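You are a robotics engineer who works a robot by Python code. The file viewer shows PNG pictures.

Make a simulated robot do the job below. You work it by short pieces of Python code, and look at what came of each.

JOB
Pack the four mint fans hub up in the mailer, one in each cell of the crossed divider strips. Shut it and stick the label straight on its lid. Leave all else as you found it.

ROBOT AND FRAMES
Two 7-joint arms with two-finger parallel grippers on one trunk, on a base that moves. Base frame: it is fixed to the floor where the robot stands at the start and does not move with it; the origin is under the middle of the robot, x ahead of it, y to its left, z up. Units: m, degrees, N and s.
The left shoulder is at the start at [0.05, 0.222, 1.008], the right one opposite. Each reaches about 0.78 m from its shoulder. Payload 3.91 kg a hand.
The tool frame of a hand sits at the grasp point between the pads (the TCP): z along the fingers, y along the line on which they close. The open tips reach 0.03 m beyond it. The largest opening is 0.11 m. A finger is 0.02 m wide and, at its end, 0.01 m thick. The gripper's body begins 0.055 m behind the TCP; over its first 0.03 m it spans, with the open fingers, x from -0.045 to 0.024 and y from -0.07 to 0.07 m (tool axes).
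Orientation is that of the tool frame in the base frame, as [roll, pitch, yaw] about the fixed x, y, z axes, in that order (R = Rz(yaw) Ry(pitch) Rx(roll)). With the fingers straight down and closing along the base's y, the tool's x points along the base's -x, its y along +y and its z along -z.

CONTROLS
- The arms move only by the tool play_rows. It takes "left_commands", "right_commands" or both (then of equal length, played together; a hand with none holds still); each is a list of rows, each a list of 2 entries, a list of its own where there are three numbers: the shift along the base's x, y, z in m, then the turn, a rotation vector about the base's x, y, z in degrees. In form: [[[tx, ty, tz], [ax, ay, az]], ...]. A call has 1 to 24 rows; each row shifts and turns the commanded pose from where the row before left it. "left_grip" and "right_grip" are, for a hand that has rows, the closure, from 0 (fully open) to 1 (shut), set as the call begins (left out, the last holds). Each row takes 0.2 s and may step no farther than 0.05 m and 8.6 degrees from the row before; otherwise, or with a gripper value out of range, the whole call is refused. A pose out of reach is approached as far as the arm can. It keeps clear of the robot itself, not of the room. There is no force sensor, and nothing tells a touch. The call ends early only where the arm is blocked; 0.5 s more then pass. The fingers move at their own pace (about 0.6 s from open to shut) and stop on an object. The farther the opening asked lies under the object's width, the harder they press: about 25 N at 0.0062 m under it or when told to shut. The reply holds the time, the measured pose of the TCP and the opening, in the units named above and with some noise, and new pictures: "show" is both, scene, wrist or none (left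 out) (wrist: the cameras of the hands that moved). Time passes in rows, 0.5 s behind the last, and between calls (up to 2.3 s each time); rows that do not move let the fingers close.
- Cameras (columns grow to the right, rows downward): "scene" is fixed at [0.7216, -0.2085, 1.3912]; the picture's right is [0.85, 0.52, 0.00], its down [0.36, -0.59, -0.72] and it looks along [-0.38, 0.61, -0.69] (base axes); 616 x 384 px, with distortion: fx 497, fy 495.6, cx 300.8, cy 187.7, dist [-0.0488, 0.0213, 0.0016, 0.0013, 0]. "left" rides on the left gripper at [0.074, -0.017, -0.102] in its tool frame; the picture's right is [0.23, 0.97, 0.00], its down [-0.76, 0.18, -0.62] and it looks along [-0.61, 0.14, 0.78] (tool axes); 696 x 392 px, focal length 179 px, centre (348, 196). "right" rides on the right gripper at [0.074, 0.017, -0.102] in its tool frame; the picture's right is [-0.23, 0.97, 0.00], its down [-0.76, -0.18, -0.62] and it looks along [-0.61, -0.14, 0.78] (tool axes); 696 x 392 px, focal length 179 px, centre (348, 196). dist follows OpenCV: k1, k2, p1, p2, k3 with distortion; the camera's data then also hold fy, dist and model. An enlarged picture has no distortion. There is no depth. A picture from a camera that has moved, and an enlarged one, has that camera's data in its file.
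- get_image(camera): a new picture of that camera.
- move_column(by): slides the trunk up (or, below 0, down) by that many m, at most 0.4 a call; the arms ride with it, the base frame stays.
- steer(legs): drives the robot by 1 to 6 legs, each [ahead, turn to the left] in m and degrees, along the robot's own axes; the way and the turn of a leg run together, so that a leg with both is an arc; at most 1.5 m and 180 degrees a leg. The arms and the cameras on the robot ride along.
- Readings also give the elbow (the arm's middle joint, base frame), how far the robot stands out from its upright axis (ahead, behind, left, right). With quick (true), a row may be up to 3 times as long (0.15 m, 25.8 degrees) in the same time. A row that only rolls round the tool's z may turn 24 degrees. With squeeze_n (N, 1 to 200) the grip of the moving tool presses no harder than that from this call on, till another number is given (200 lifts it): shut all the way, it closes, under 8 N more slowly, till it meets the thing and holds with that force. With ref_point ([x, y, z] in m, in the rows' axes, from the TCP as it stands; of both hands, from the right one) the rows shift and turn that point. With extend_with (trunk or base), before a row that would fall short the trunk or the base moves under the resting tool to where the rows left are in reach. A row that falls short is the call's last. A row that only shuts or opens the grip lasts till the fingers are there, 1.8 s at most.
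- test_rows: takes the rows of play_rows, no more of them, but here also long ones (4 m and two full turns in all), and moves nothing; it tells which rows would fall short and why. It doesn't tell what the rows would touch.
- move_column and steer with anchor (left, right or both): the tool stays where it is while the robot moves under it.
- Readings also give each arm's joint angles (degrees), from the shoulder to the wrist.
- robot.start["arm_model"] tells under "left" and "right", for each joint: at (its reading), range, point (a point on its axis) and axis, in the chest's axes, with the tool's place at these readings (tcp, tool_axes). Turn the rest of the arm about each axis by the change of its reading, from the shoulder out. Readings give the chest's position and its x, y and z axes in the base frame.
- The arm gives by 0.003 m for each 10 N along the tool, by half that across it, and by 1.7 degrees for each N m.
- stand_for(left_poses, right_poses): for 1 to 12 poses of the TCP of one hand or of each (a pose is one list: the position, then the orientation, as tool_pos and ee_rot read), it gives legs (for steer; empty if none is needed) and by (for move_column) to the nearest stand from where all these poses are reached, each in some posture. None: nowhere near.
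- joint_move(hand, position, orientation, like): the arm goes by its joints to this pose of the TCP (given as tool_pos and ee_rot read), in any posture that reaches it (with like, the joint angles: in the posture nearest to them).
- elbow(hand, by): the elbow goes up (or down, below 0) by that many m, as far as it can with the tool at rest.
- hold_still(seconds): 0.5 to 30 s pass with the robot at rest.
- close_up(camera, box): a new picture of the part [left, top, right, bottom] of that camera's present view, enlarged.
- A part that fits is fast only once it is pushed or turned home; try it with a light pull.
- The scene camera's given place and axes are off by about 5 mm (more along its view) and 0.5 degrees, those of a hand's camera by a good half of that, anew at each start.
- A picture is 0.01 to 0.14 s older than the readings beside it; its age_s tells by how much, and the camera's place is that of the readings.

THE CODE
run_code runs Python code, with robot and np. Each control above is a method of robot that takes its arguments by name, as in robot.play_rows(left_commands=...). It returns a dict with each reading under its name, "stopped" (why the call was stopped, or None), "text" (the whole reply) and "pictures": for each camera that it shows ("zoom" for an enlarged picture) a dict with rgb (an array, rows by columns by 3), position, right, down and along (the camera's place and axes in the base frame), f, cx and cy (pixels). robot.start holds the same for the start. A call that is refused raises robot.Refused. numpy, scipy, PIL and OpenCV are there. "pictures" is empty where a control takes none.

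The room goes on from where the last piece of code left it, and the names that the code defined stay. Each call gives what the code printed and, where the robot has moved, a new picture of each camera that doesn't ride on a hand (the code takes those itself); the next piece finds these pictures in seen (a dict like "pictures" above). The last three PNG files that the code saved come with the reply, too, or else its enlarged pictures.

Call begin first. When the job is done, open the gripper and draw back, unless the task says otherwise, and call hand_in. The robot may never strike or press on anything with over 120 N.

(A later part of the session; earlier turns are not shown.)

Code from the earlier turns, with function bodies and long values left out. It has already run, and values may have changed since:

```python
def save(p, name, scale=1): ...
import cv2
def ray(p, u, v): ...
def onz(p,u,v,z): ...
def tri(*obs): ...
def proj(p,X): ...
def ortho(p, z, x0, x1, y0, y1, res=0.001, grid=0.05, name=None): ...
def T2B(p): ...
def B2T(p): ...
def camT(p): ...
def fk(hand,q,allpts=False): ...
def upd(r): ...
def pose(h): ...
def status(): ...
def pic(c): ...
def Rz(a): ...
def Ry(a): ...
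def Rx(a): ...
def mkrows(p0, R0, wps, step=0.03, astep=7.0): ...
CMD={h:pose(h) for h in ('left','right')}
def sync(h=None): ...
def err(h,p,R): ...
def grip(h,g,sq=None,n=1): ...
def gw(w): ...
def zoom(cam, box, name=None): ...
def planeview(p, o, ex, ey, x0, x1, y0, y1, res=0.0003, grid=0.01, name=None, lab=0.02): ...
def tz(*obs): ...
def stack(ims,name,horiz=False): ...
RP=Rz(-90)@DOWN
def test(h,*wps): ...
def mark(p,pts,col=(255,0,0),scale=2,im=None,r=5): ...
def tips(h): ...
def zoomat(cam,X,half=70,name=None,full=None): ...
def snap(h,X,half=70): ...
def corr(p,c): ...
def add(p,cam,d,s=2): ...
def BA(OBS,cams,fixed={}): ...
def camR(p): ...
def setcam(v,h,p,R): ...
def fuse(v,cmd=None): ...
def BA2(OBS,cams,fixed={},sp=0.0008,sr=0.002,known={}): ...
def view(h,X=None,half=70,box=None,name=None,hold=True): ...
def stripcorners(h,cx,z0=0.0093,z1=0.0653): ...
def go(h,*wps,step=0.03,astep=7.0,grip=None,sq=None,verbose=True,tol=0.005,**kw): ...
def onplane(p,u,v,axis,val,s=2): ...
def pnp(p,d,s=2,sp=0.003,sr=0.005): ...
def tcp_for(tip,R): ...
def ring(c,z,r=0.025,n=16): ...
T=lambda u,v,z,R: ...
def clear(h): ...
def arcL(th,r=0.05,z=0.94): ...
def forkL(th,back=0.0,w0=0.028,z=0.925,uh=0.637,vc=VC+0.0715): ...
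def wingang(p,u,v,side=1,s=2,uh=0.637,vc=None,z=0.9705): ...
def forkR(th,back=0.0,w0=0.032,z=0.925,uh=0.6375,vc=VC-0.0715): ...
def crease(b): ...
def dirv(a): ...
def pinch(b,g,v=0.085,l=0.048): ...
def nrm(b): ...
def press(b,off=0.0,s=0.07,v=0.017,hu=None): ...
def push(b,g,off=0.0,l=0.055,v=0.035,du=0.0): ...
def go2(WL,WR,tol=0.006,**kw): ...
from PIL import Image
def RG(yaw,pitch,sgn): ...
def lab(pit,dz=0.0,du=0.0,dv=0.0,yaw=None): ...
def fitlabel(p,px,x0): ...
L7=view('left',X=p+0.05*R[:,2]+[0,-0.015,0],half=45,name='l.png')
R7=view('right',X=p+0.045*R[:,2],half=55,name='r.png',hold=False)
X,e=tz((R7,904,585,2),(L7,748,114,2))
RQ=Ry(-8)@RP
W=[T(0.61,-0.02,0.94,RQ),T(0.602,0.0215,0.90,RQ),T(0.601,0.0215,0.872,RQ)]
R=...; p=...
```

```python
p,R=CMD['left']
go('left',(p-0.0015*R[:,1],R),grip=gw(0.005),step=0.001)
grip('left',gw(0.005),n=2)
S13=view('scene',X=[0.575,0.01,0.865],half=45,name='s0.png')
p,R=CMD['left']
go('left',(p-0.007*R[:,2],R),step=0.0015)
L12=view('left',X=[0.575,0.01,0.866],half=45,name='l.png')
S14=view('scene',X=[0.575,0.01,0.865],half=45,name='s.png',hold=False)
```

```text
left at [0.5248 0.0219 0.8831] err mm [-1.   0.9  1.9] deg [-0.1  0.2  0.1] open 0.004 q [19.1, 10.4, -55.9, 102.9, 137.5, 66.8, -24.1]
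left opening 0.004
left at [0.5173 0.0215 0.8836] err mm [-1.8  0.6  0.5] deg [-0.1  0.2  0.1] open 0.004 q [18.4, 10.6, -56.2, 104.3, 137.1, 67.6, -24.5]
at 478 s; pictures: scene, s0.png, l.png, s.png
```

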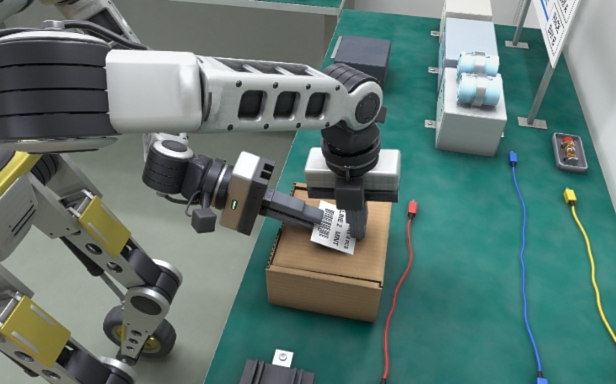

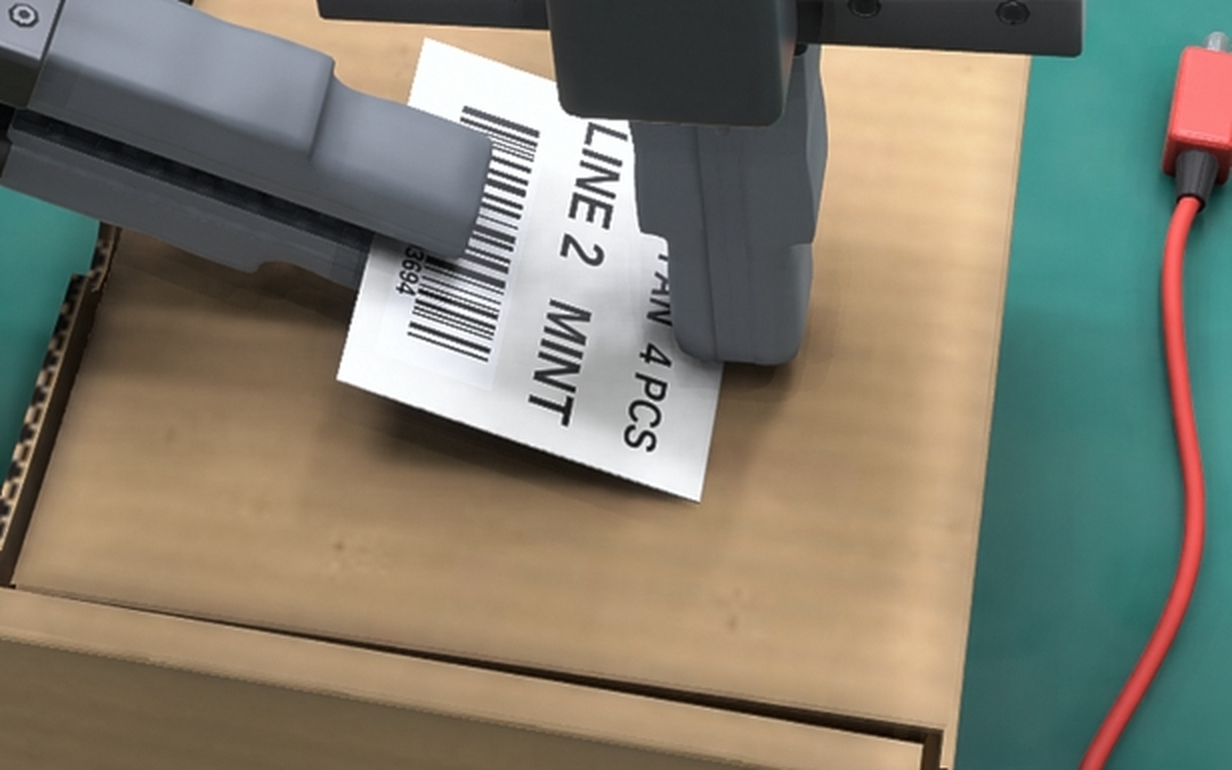

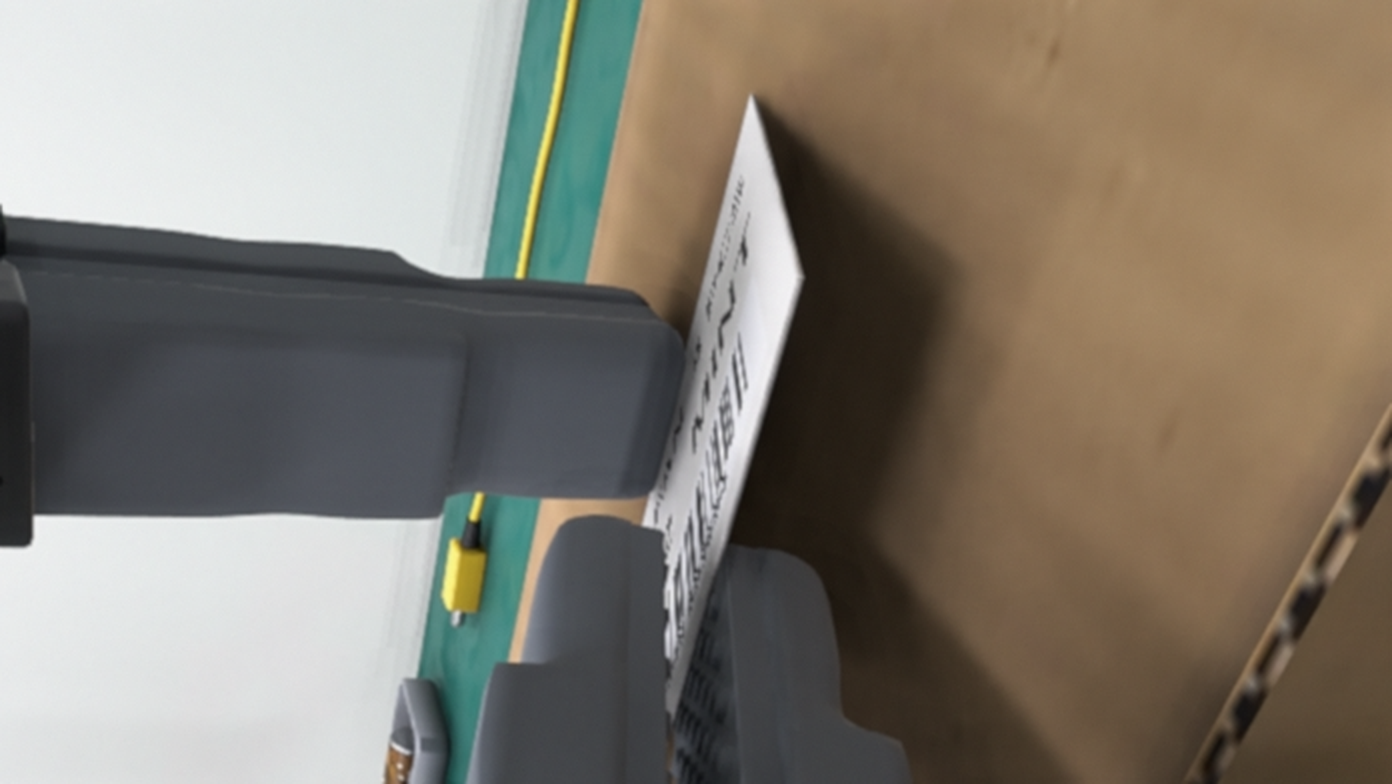

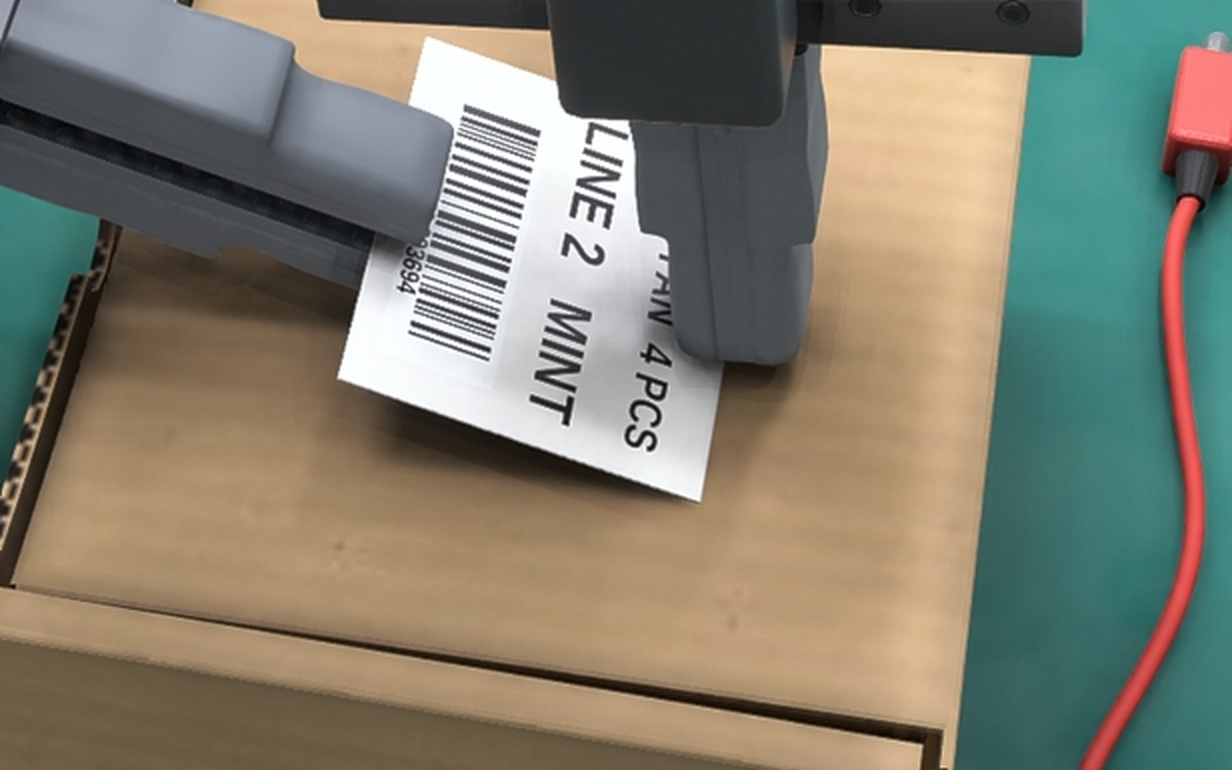

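```python
p,R=CMD['left']
go('left',(p-0.004*R[:,2],R),(p-0.004*R[:,2]+[-0.012,0,0],R),step=0.0015)
L13=view('left',X=[0.575,0.01,0.866],half=45,name='l.png')
R13=view('right',X=[0.575,0.0215,0.865],half=70,name='r.png',hold=False)
S15=view('scene',X=[0.575,0.01,0.865],half=45,name='s.png',hold=False)
```

```text
left at [0.5015 0.0197 0.8855] err mm [-1.8 -1.1  1.3] deg [-0.1  0.2  0.1] open 0.0039 q [16.4, 11.1, -57.1, 107.1, 135.4, 69.1, -24.7]
at 481 s; pictures: scene, l.png, r.png, s.png
```

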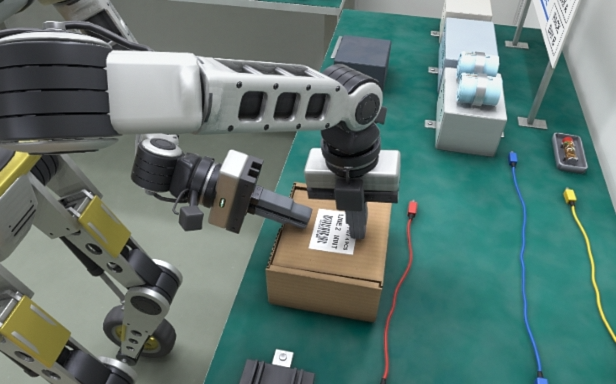

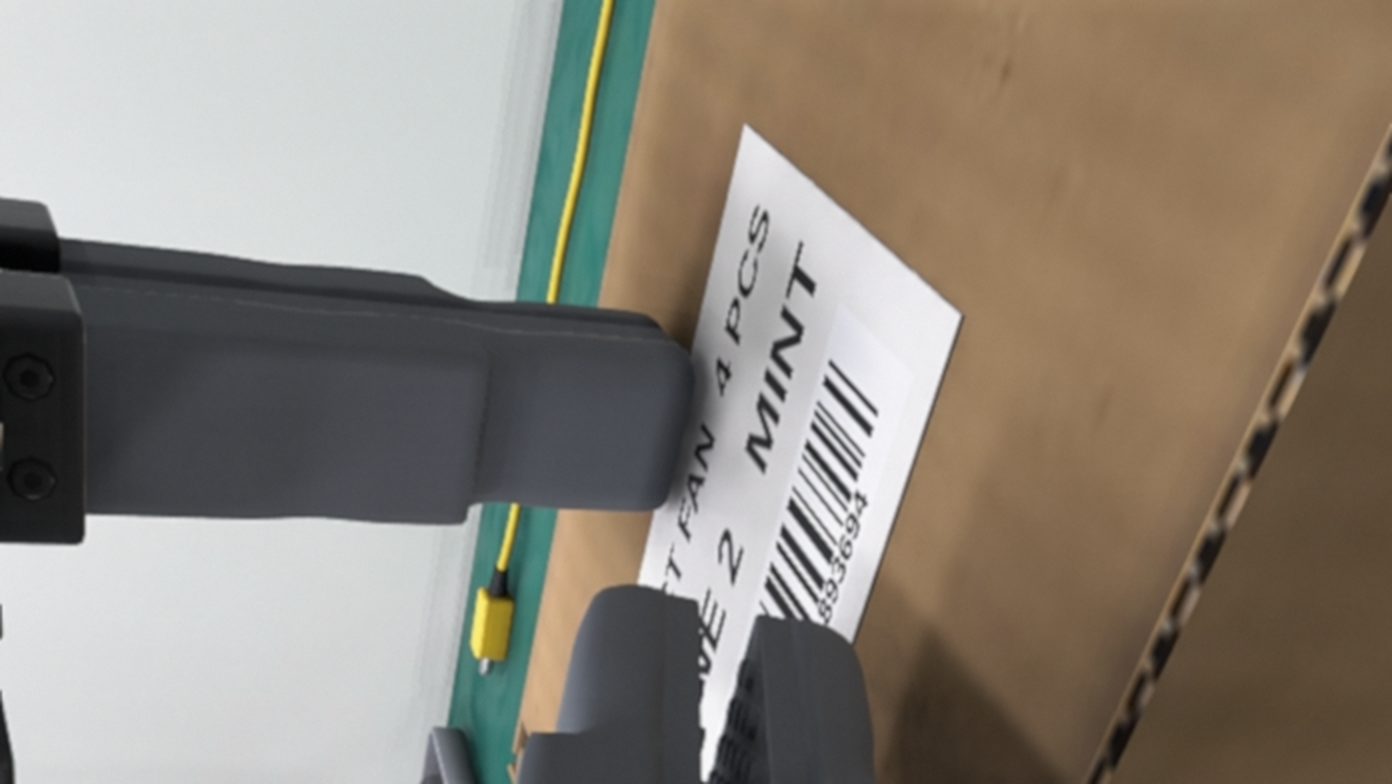

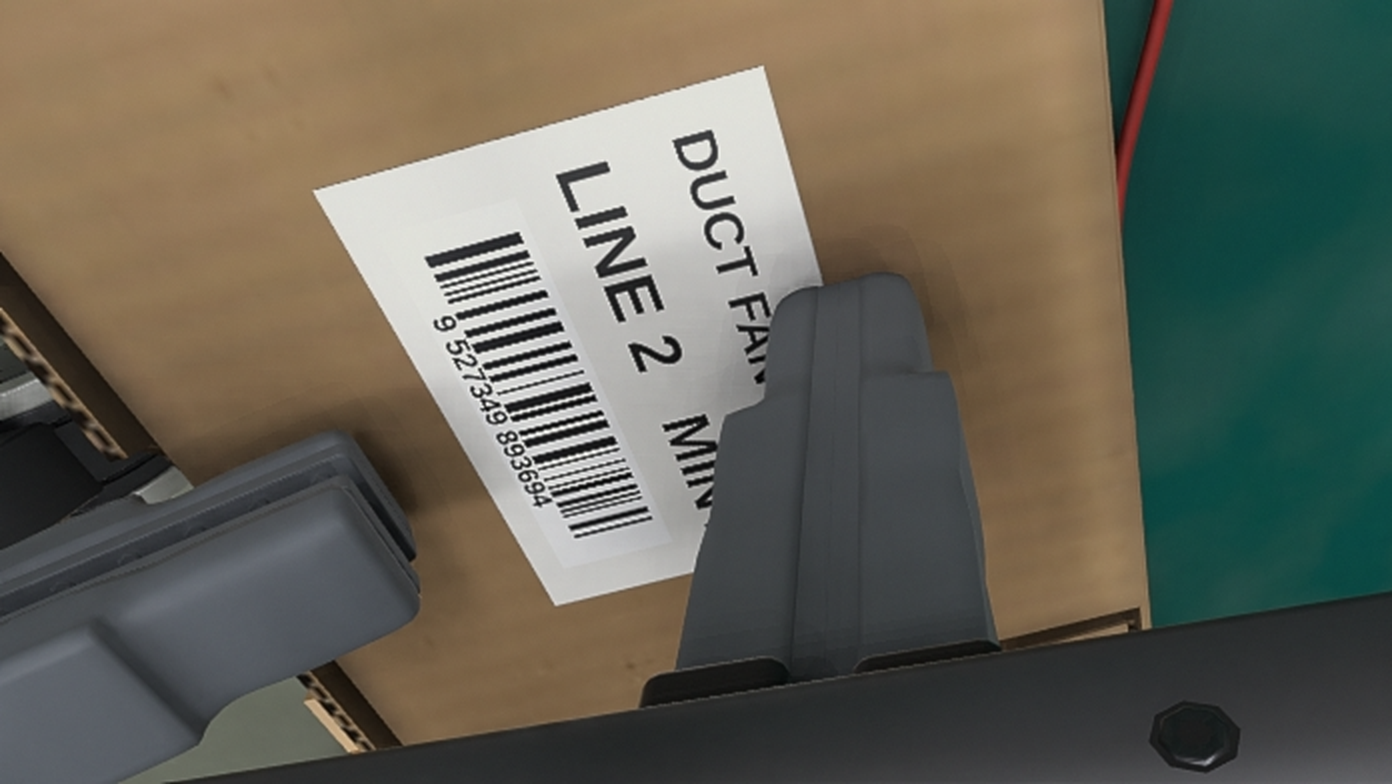

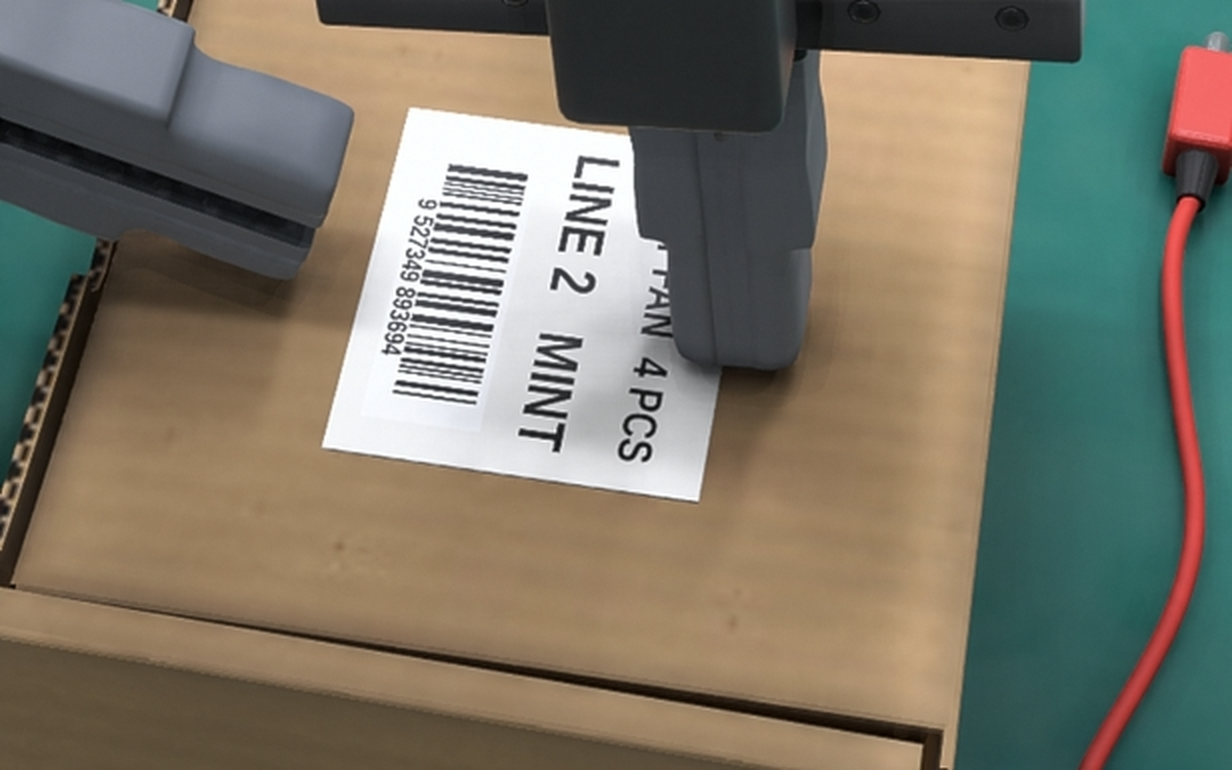

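```python
p,R=CMD['left']
go('left',(p+[-0.01,0,0.012],R),(p+[-0.035,0.04,0.02],R),step=0.015)
go('right',T(0.599,0.0205,0.875,RQ),T(0.60,-0.03,0.93,RQ),step=0.012)
R14=view('right',X=[0.567,0.0215,0.86],half=110,name='r.png')
planeview(R14,[0,0,0.8595],[0,-1,0],[1,0,0],-0.12,0.08,0.47,0.66,res=0.0002,name='p.png')
S16=view('scene',X=[0.565,0.021,0.85],half=85,name='s.png',hold=False)
```

```text
left at [0.4663 0.061  0.907 ] err mm [-1.9  0.1  2.8] deg [-0.   0.4  0. ] open 0.0039 q [11.3, 18.8, -55.6, 120.4, 136.8, 72.0, -27.9]
right at [ 0.5956 -0.0315  0.9608] err mm [-0.3 -1.5  1.1] deg [0.1 0.3 0.2] open 0.0001 q [106.7, 3.6, -124.3, 62.1, -64.2, 65.6, -40.2]
at 485 s; pictures: scene, r.png, p.png, s.png
```

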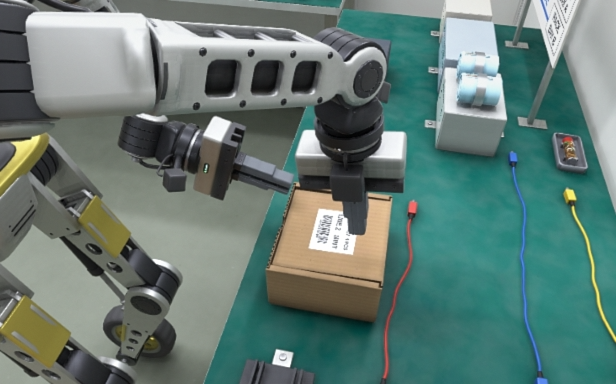

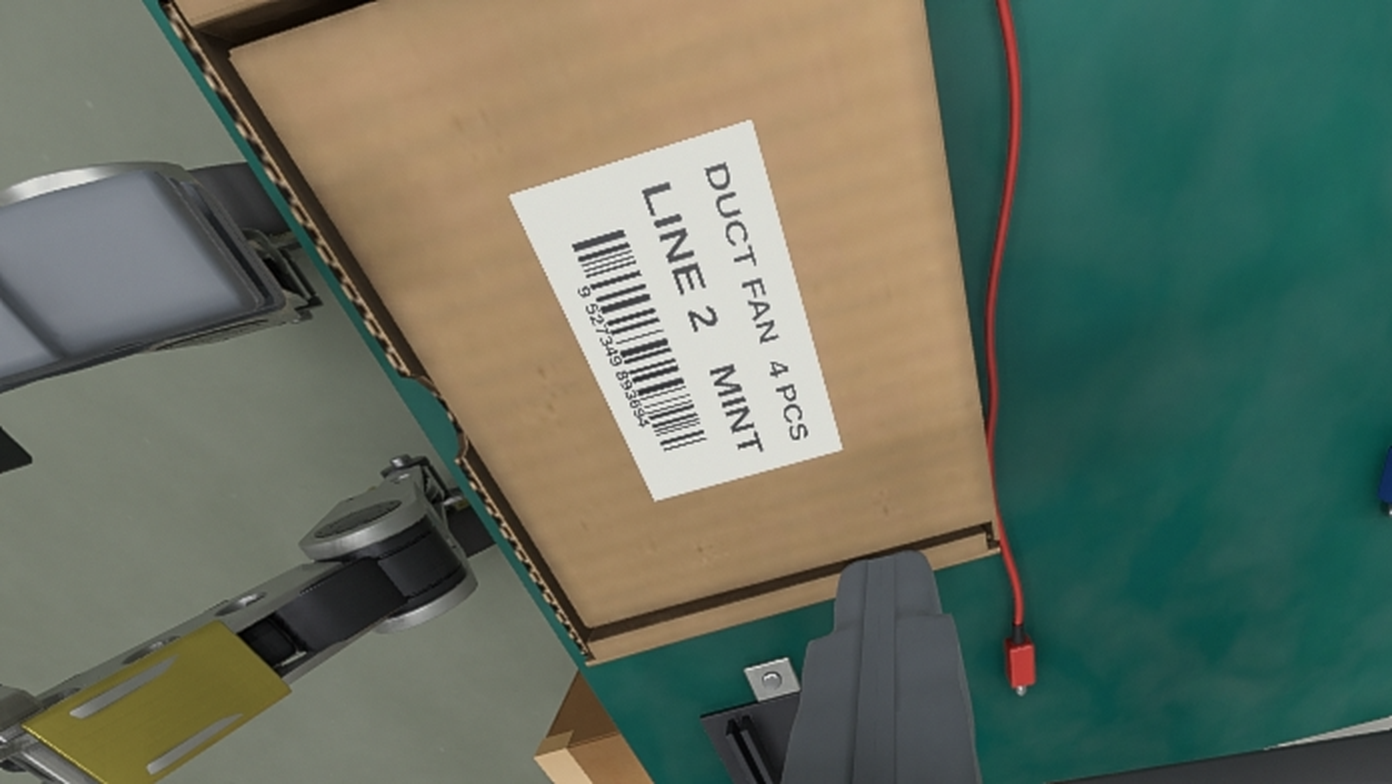

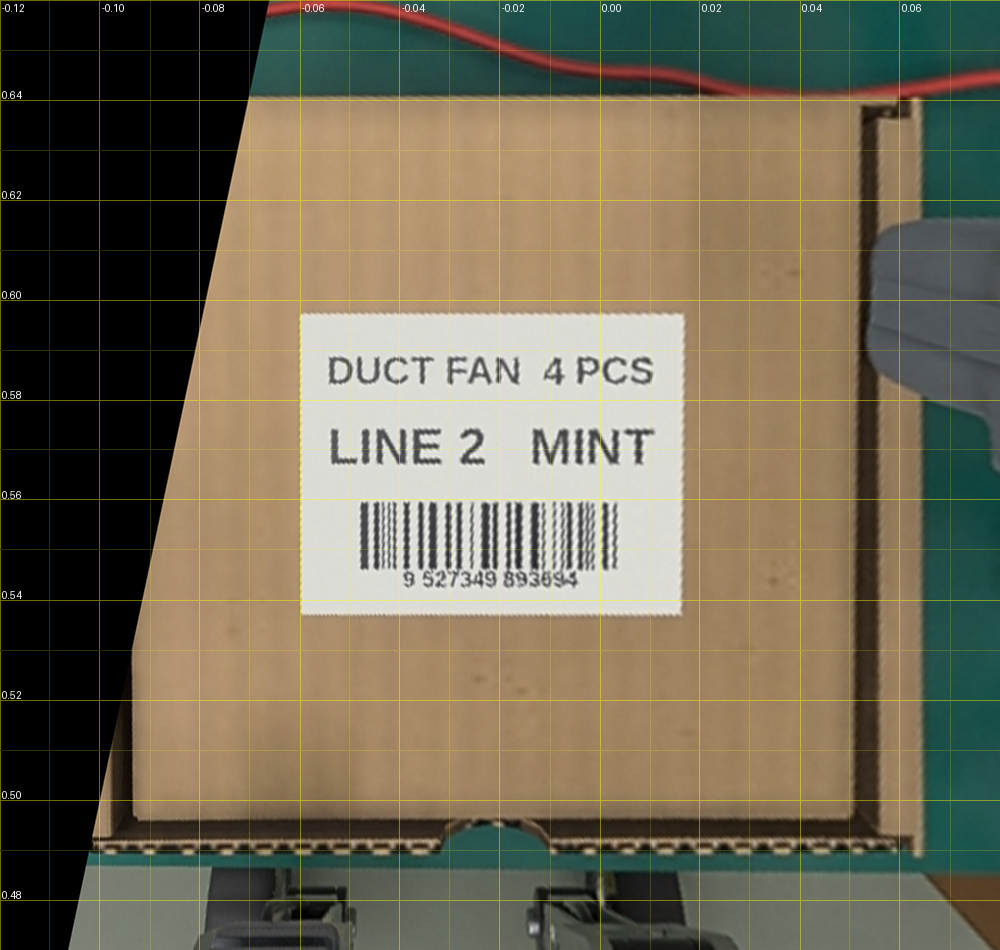

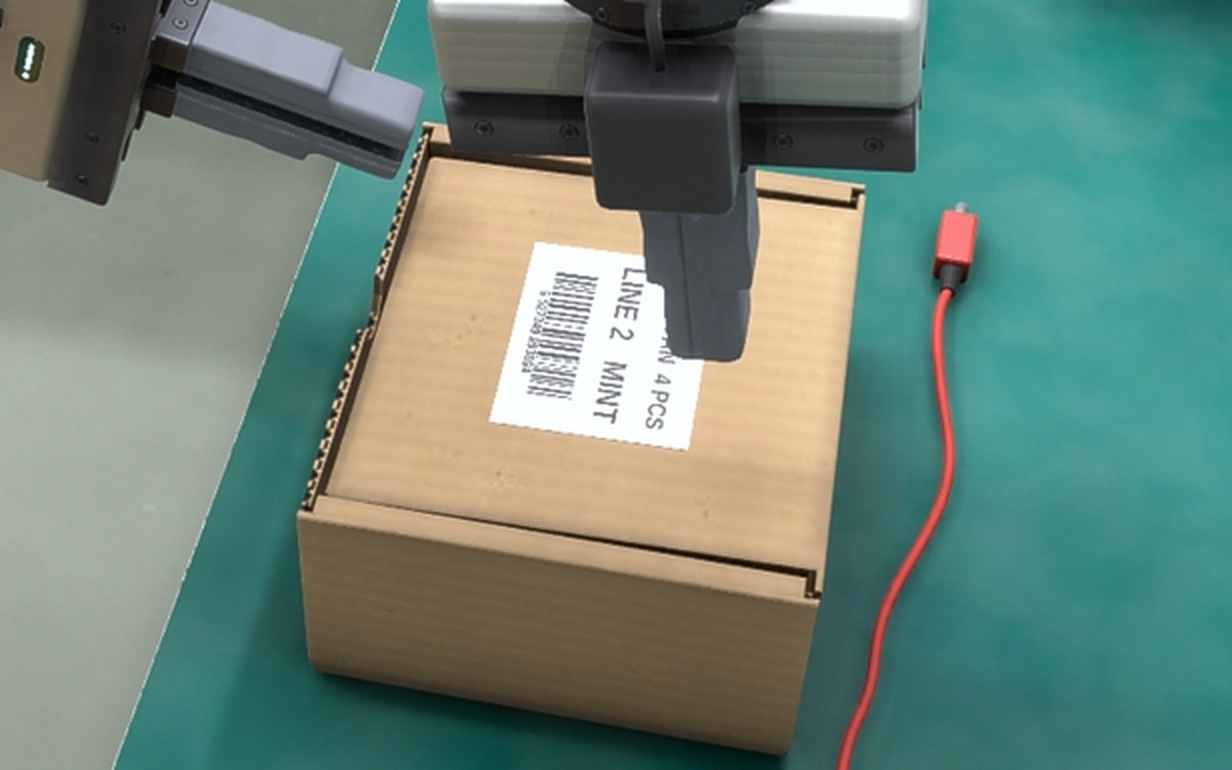

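```python
RW=Ry(-2)@RP
ok=test('right',T(0.567,0.0215,0.89,RW),T(0.567,0.0215,0.856,RW),T(0.585,0.047,0.87,RW),T(0.585,0.047,0.856,RW),T(0.549,0.047,0.856,RW),T(0.549,-0.004,0.856,RW),T(0.585,-0.004,0.856,RW))
p,R=CMD['left']
go('left',(p+[-0.03,0.04,0.0],R),step=0.02)
if ok:
    go('right',T(0.567,0.0215,0.89,RW),T(0.567,0.0215,0.866,RW),step=0.012)
    ims=[];Z=[]
    for z in (0.863,0.861,0.8595,0.858):
        go('right',T(0.567,0.0215,z,RW),step=0.0015)
        s=view('scene',X=[0.54,0.0,0.86],half=45); Z.append(s)
    def shift(a,b,X,h=14):
        c=proj(a,X); x,y=int(c[0]),int(c[1])
        A=cv2.cvtColor(a['rgb'],cv2.COLOR_RGB2GRAY).astype(np.float32);B=cv2.cvtColor(b['rgb'],cv2.COLOR_RGB2GRAY).astype(np.float32)
        A=cv2.resize(A[y-h:y+h,x-h:x+h],None,fx=8,fy=8,interpolation=cv2.INTER_CUBIC);B=cv2.resize(B[y-h-6:y+h+6,x-h-6:x+h+6],None,fx=8,fy=8,interpolation=cv2.INTER_CUBIC)
        m=cv2.matchTemplate(B,A,cv2.TM_CCOEFF_NORMED); _,q,_,l=cv2.minMaxLoc(m)
        d=(np.array(l)-48)/8; k=proj(a,np.array(X)+[0,0,-0.001])-c
        return round(float(d@k/(k@k)),2),round(q,2)
    for s in Z[1:]:
        print('label corner sinks',shift(Z[0],s,[0.537,-0.0165,0.8585]),'finger sinks',shift(Z[0],s,[0.557,0.0115,0.886]))
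    save(Z[0],'s0.png',2);save(Z[-1],'s.png',2)
```

```text
right 7 rows: every row is in reach
left at [0.4354 0.101  0.9057] err mm [-2.9  0.1  1.5] deg [-0.1  0.4  0. ] open 0.0039 q [6.0, 28.2, -54.9, 128.8, 136.2, 71.7, -24.9]
right at [0.5663 0.0223 0.8939] err mm [ 0.3  0.8 -2.1] deg [-0.3  0.2  0.4] open 0.0001 q [97.6, -5.5, -124.0, 53.9, -63.4, 66.8, -38.3]
right at [0.5672 0.0213 0.8941] err mm [ 1.2 -0.2  1.1] deg [-0.3  0.1  0.4] open 0.0001 q [97.3, -5.5, -124.1, 53.7, -63.5, 66.5, -38.4]
right at [0.5667 0.0223 0.8912] err mm [0.7 0.8 0.2] deg [-0.3  0.1  0.4] open 0.0001 q [97.1, -5.6, -124.2, 53.6, -63.6, 66.4, -38.4]
right at [0.5664 0.0223 0.8914] err mm [0.4 0.8 1.9] deg [-0.3  0.1  0.4] open 0.0001 q [97.0, -5.6, -124.2, 53.5, -63.6, 66.3, -38.4]
right at [0.5663 0.0223 0.8911] err mm [0.3 0.8 3.1] deg [-0.3  0.1  0.4] open 0.0001 q [96.9, -5.6, -124.2, 53.5, -63.7, 66.3, -38.4]
label corner sinks (0.0, 1.0) finger sinks (0.01, 0.9)
label corner sinks (0.0, 1.0) finger sinks (0.01, 0.87)
label corner sinks (0.0, 1.0) finger sinks (0.02, 0.87)
at 492 s; pictures: scene, s0.png, s.png
```

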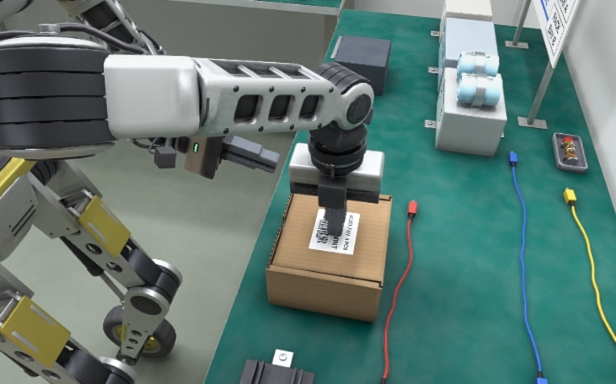

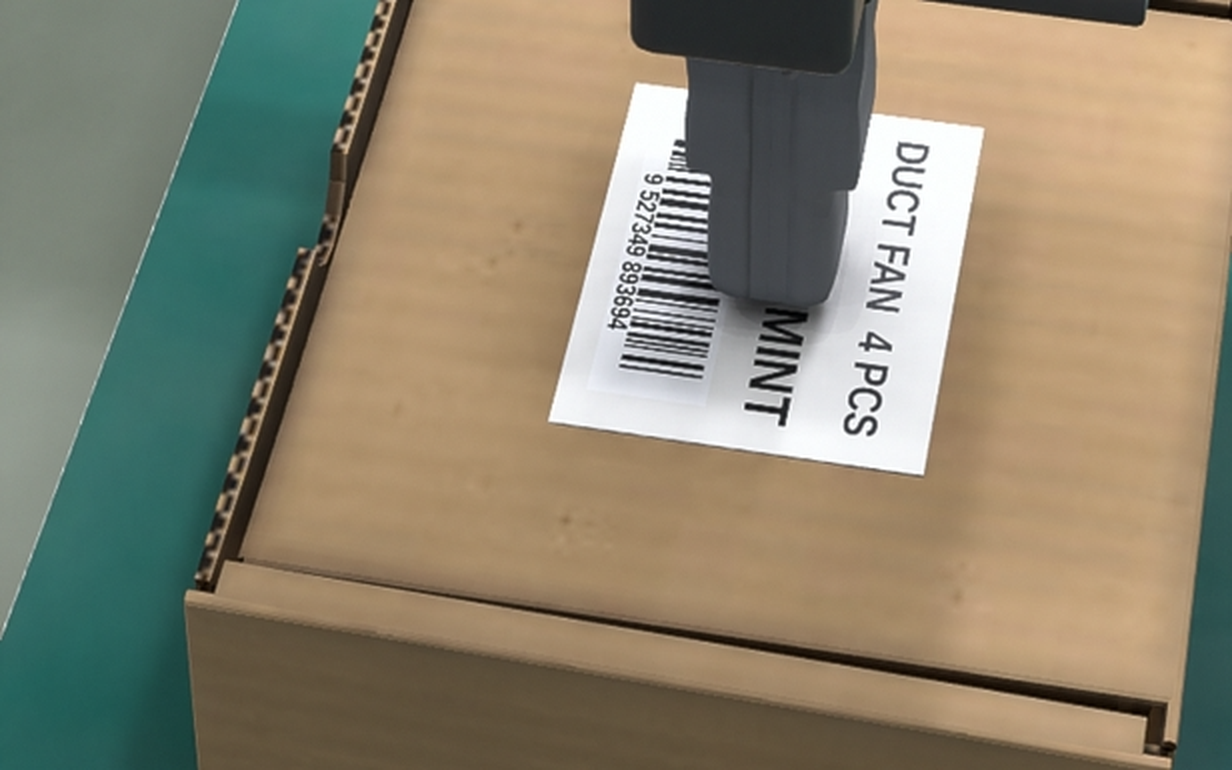

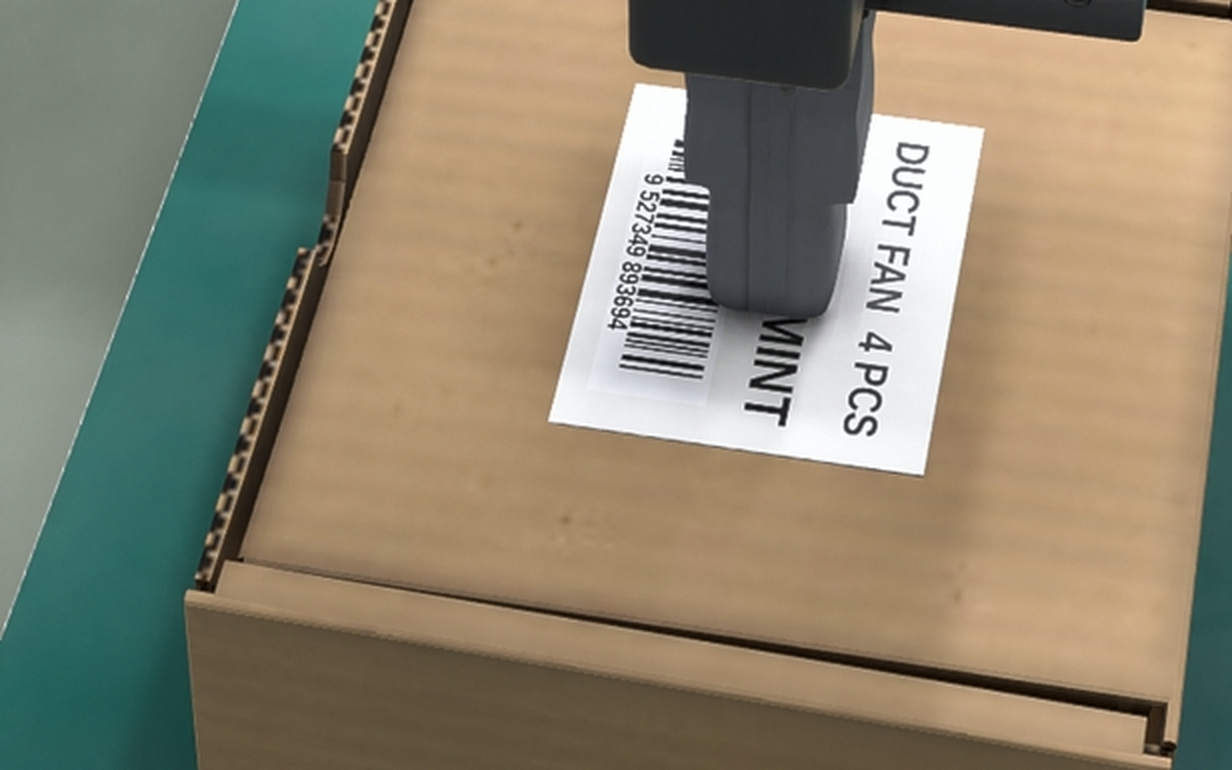

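```python
upd(robot.hold_still(seconds=1.5))
zc=lambda u:0.8603+0.028*(u-0.567)
u0,v0=0.567,0.0215
for du,dv in [(0.019,0.027),(0.019,0),(0.019,-0.027),(0,-0.027),(-0.019,-0.027),(-0.019,0),(-0.019,0.027),(0,0.027)]:
    u,v=0.567+du,0.0215+dv
    go('right',T(u0,v0,zc(u0)+0.006,RW),T(u,v,zc(u)+0.006,RW),T(u,v,zc(u)+0.003,RW),step=0.009,verbose=False)
    go('right',T(u,v,zc(u)-0.0023,RW),step=0.002,verbose=False,tol=0.007)
    upd(robot.hold_still(seconds=0.7)); print(u,v,(err('right',*CMD['right'])[0]*1000).round(1))
    u0,v0=u,v
go('right',T(u0,v0,zc(u0)+0.008,RW),step=0.004)
go('right',T(0.575,-0.02,0.96,RW),step=0.02)
R15=view('right',X=[0.567,0.0215,0.86],half=130,name='r.png')
planeview(R15,[0,0,0.8595],[0,-1,0],[1,0,0],-0.12,0.08,0.47,0.66,res=0.0002,name='p.png')
```

```text
0.586 0.0485 [2.1 0.9 2.3]
0.586 0.0215 [ 0.4 -0.8  2.7]
0.586 -0.005500000000000001 [ 0.2 -0.1  2.5]
0.567 -0.005500000000000001 [ 0.4 -0.2  1.7]
0.5479999999999999 -0.005500000000000001 [0.2 0.4 1.7]
0.5479999999999999 0.0215 [-0.5  0.5  1.9]
0.5479999999999999 0.0485 [-0.4  1.5  1.3]
0.567 0.0485 [-0.3 -0.1  2.1]
right at [0.5647 0.0481 0.8975] err mm [-1.2 -0.4 -0.8] deg [-0.2  0.2  0.3] open 0.0001 q [94.5, -9.3, -119.2, 47.9, -67.3, 70.5, -37.7]
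right at [ 0.5728 -0.0202  0.9896] err mm [-1.1 -0.2 -0.4] deg [-0.1  0.2  0.3] open 0.0001 q [106.1, 4.4, -115.6, 61.4, -65.3, 76.5, -39.5]
at 520 s; pictures: scene, r.png, p.png
```

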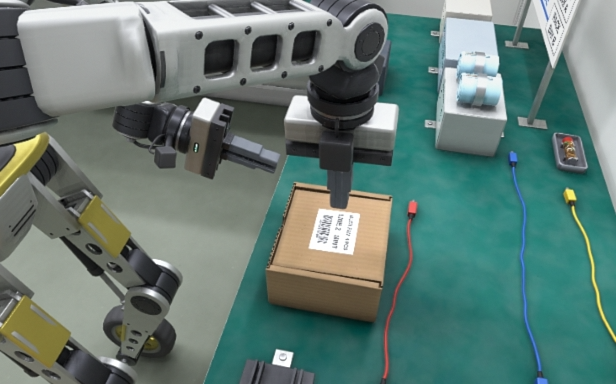

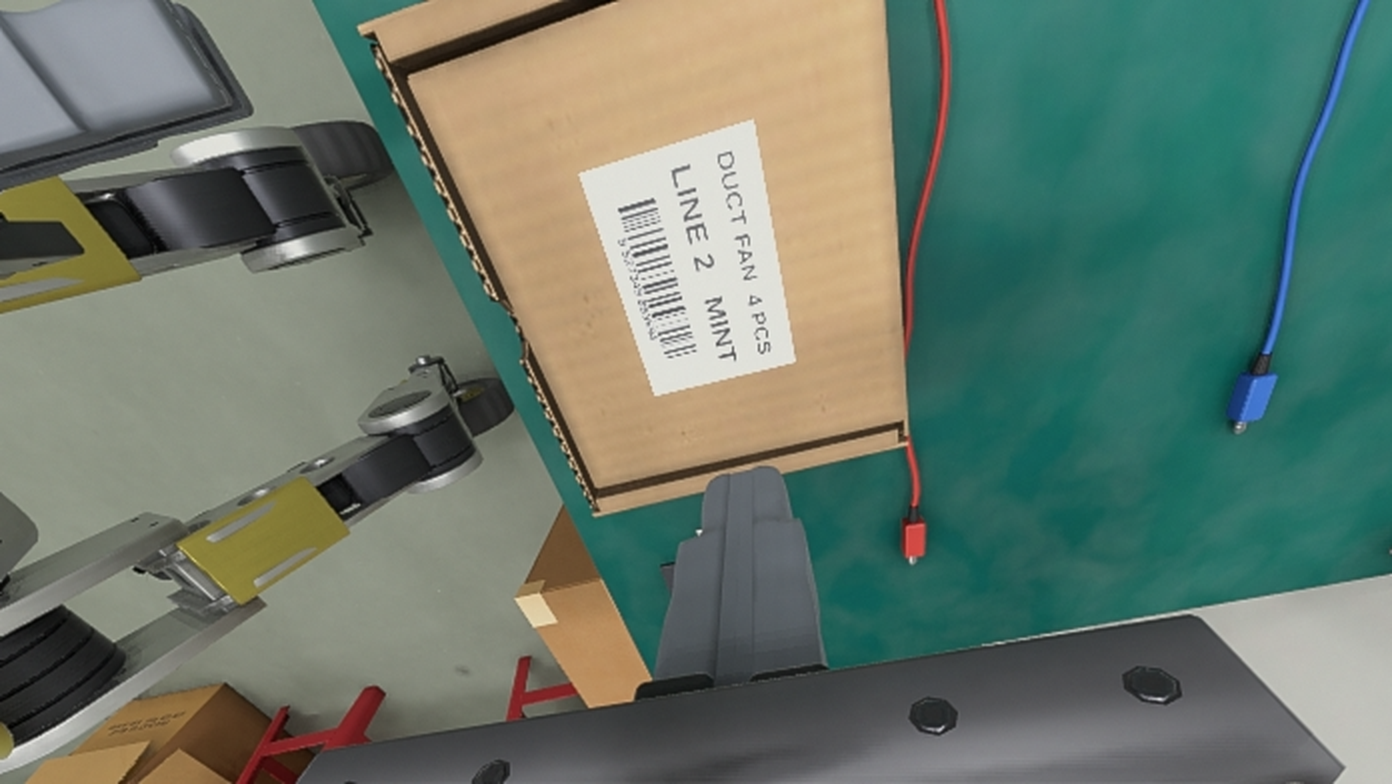

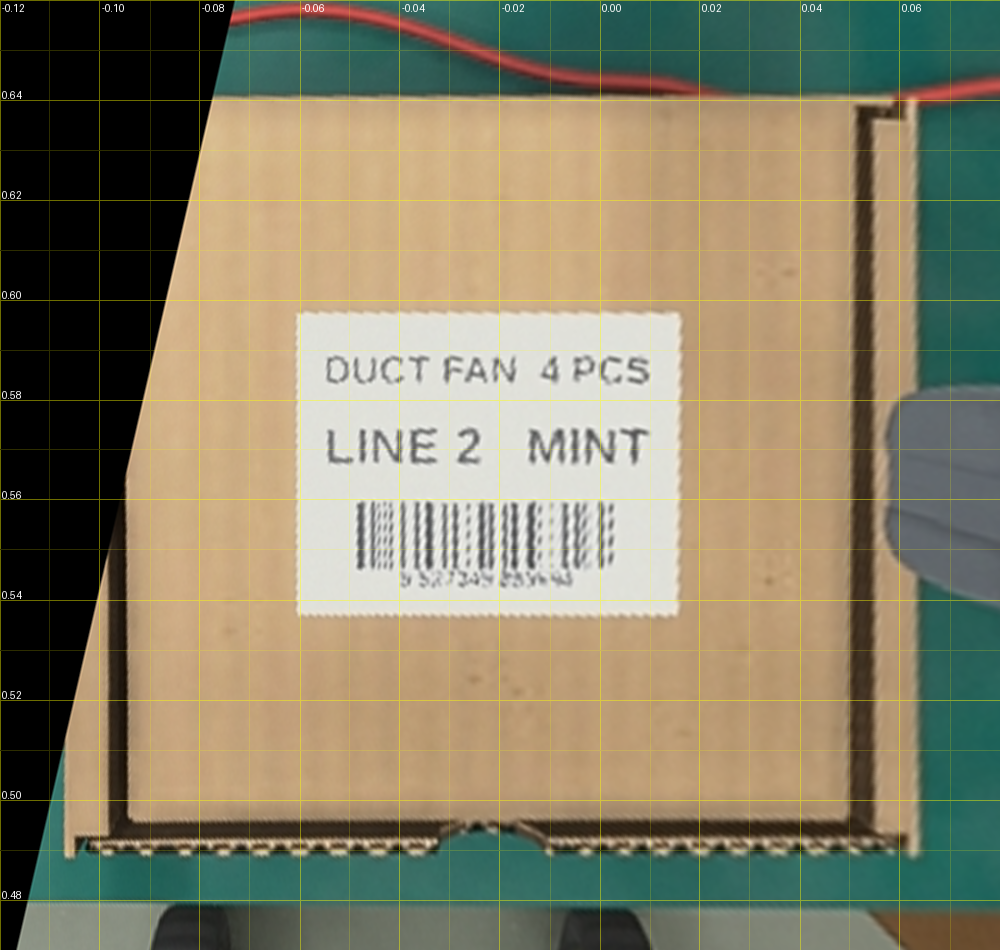

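```python
go('right',T(0.567,0.0215,0.89,RW),T(0.567,0.0215,0.865,RW),step=0.015)
go('right',T(0.567,0.0215,0.8565,RW),step=0.002,tol=0.008)
upd(robot.hold_still(seconds=1.5))
go('right',T(0.567,0.0215,0.8596,RW),step=0.002)
Sa=view('scene',X=[0.55,0.0,0.86],half=50,name='s0.png')
go('right',T(0.567,0.0245,0.8596,RW),step=0.001)
Sb=view('scene',X=[0.55,0.0,0.86],half=50,name='s.png')
def shift2(a,b,X,h=14):
    c=proj(a,X); x,y=int(c[0]),int(c[1])
    A=cv2.cvtColor(a['rgb'],cv2.COLOR_RGB2GRAY).astype(np.float32);B=cv2.cvtColor(b['rgb'],cv2.COLOR_RGB2GRAY).astype(np.float32)
    A=cv2.resize(A[y-h:y+h,x-h:x+h],None,fx=8,fy=8,interpolation=cv2.INTER_CUBIC);B=cv2.resize(B[y-h-10:y+h+10,x-h-10:x+h+10],None,fx=8,fy=8,interpolation=cv2.INTER_CUBIC)
    m=cv2.matchTemplate(B,A,cv2.TM_CCOEFF_NORMED); _,q,_,l=cv2.minMaxLoc(m)
    return (np.array(l)-80)/8,round(q,2)
print('px per mm v',proj(Sa,[0.55,0.001,0.86])-proj(Sa,[0.55,0.0,0.86]))
print('label',shift2(Sa,Sb,[0.537,-0.0165,0.8585]),shift2(Sa,Sb,[0.597,-0.0165,0.86]))
print('box',shift2(Sa,Sb,[0.493,-0.055,0.86]),shift2(Sa,Sb,[0.493,0.012,0.86]))
print('finger',shift2(Sa,Sb,[0.577,0.0115,0.884]))
go('right',T(0.567,0.0245,0.872,RW),step=0.004)
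```

```text
right at [0.5656 0.021  0.8935] err mm [-0.4 -0.5 -1.5] deg [-0.2  0.2  0.3] open 0.0001 q [95.5, -4.2, -119.7, 54.2, -68.4, 68.6, -37.0]
right at [0.5654 0.0214 0.8899] err mm [-0.5 -0.1  3.4] deg [-0.1 -0.   0.3] open 0.0001 q [95.0, -4.3, -119.9, 53.8, -68.7, 68.2, -37.1]
right at [0.5654 0.0214 0.89  ] err mm [-0.5 -0.1  0.4] deg [-0.2  0.1  0.3] open 0.0001 q [95.0, -4.4, -119.8, 53.8, -68.7, 68.3, -37.1]
right at [0.5654 0.0216 0.8901] err mm [-0.6 -2.9  0.5] deg [-0.3  0.1  0.3] open 0.0001 q [95.0, -4.5, -119.8, 53.7, -68.7, 68.5, -37.0]
px per mm v [ 0.5223 -2.1082]
label (array([ 0.   , -0.125]), 1.0) (array([ 0.   , -0.125]), 1.0)
box (array([0., 0.]), 1.0) (array([0., 0.]), 1.0)
finger (array([ 0.   , -2.875]), 1.0)
right at [0.566  0.0241 0.9015] err mm [ 0.  -0.4 -0.5] deg [-0.2  0.1  0.3] open 0.0001 q [96.2, -4.4, -119.1, 54.1, -68.2, 69.4, -37.0]
at 528 s; pictures: scene, s0.png, s.png
```

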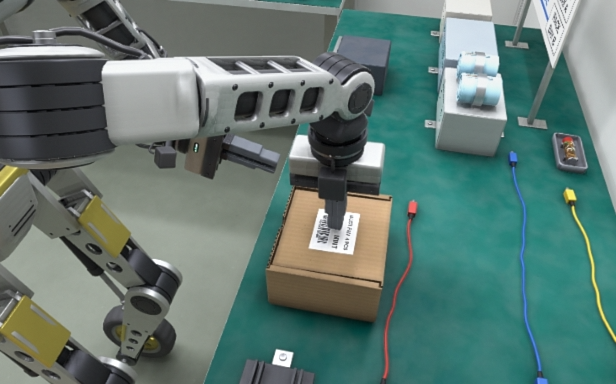

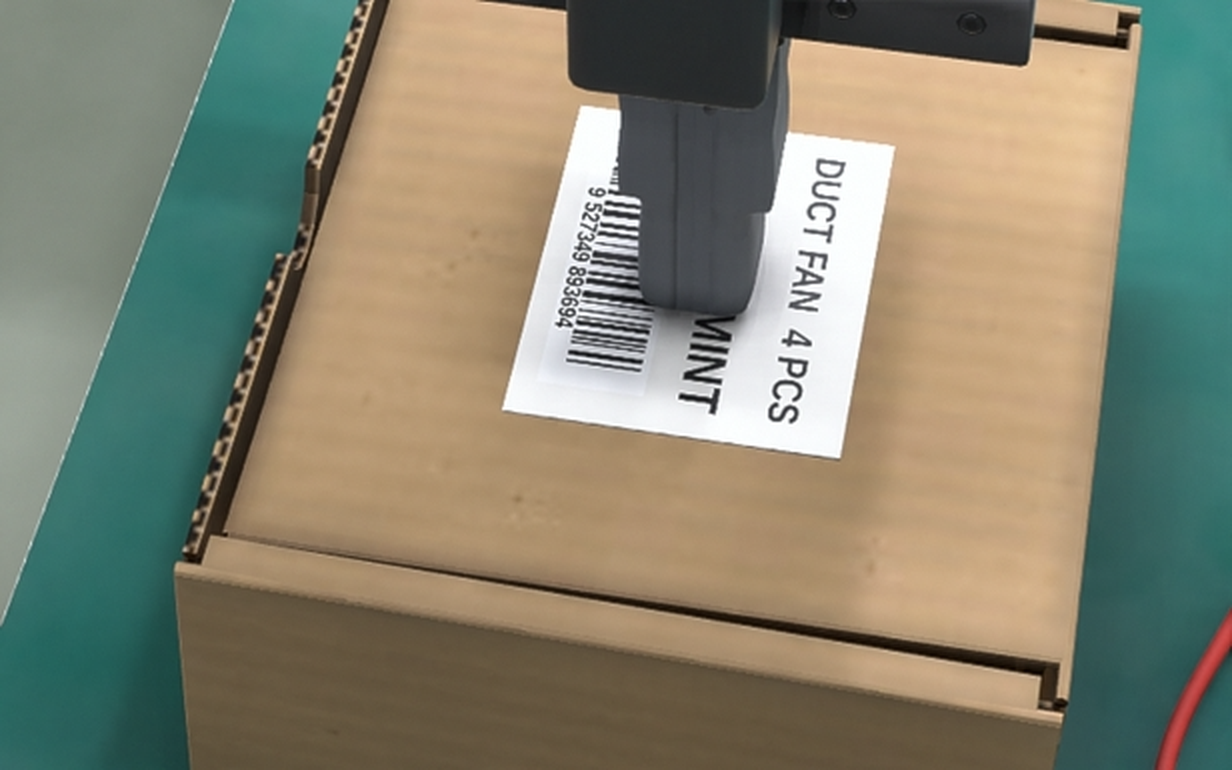

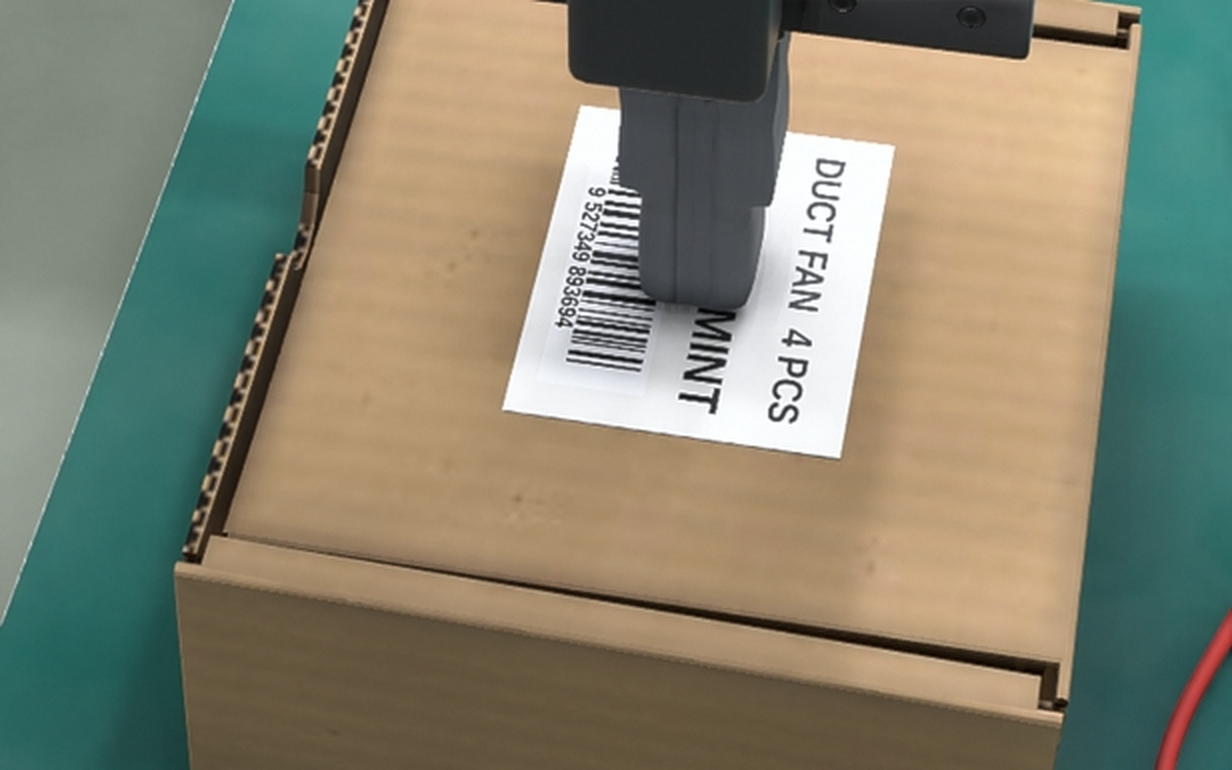

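```python
go('right',T(0.567,0.0,0.95,RW),T(0.50,-0.15,1.02,RW),step=0.025)
go('right',T(0.36,-0.27,1.03,RW),grip=0.0,step=0.03)
p,R=CMD['left']
Lf=view('left',X=[0.50,0.021,0.83],half=120,name='l.png')
W=[(np.array([0.44,0.20,0.96]),R),(np.array([0.36,0.42,0.98]),R)]
if test('left',*W): go('left',*W,step=0.025)
grip('left',0.0,n=3)
upd(robot.hold_still(seconds=3))
Sf=view('scene',X=[0.565,0.021,0.85],half=85,name='s.png')
a=robot.get_image(camera='scene')['pictures']['scene']['rgb']; b=robot.start['pictures']['scene']['rgb']
Image.fromarray(np.vstack([b,a])).resize((1078,1344),Image.LANCZOS).save('cmp.png')
status()
```

```text
right at [ 0.4989 -0.1498  1.0504] err mm [-0.   0.2  0.4] deg [-0.2 -0.   0.3] open 0.0001 q [122.5, 32.6, -118.8, 95.7, -65.4, 77.5, -36.4]
right at [ 0.3589 -0.2703  1.06  ] err mm [-0.  -0.3  0. ] deg [ 0.  -0.2  0.2] open 0.1102 q [138.7, 69.7, -123.3, 129.5, -71.6, 89.2, -35.1]
left 2 rows: left hand would fall short: row 2 (row 2: joint 4 at its end (1 is at the shoulder); short by 0.219 m and 0.0 degrees; another posture of the arm reaches the last pose; with extend_with the robot looks for a place from which the rows are in reach)
left opening 0.1102
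left p [0.4358 0.1009 0.906 ] x [ 0.01 -1.    0.  ] z [ 0.96   0.01  -0.281] open 0.1102 q [6.4, 28.2, -55.0, 128.8, 136.4, 72.1, -24.9] elb [0.1273 0.3492 0.8911]
right p [ 0.3591 -0.2702  1.0598] x [-0.003  1.     0.   ] z [ 0.037  0.    -0.999] open 0.1102 q [138.6, 69.4, -123.3, 129.3, -71.5, 89.2, -35.1] elb [ 0.1712 -0.496   1.2411]
t 538.2 base [0.0327, 0.0138, 19.2] chest [0.0338 0.0009 1.1572] travel [-0.4, 0.083] out [0.45, 0.293, 0.418, 0.563]
at 538 s; pictures: scene, l.png, s.png, cmp.png
```

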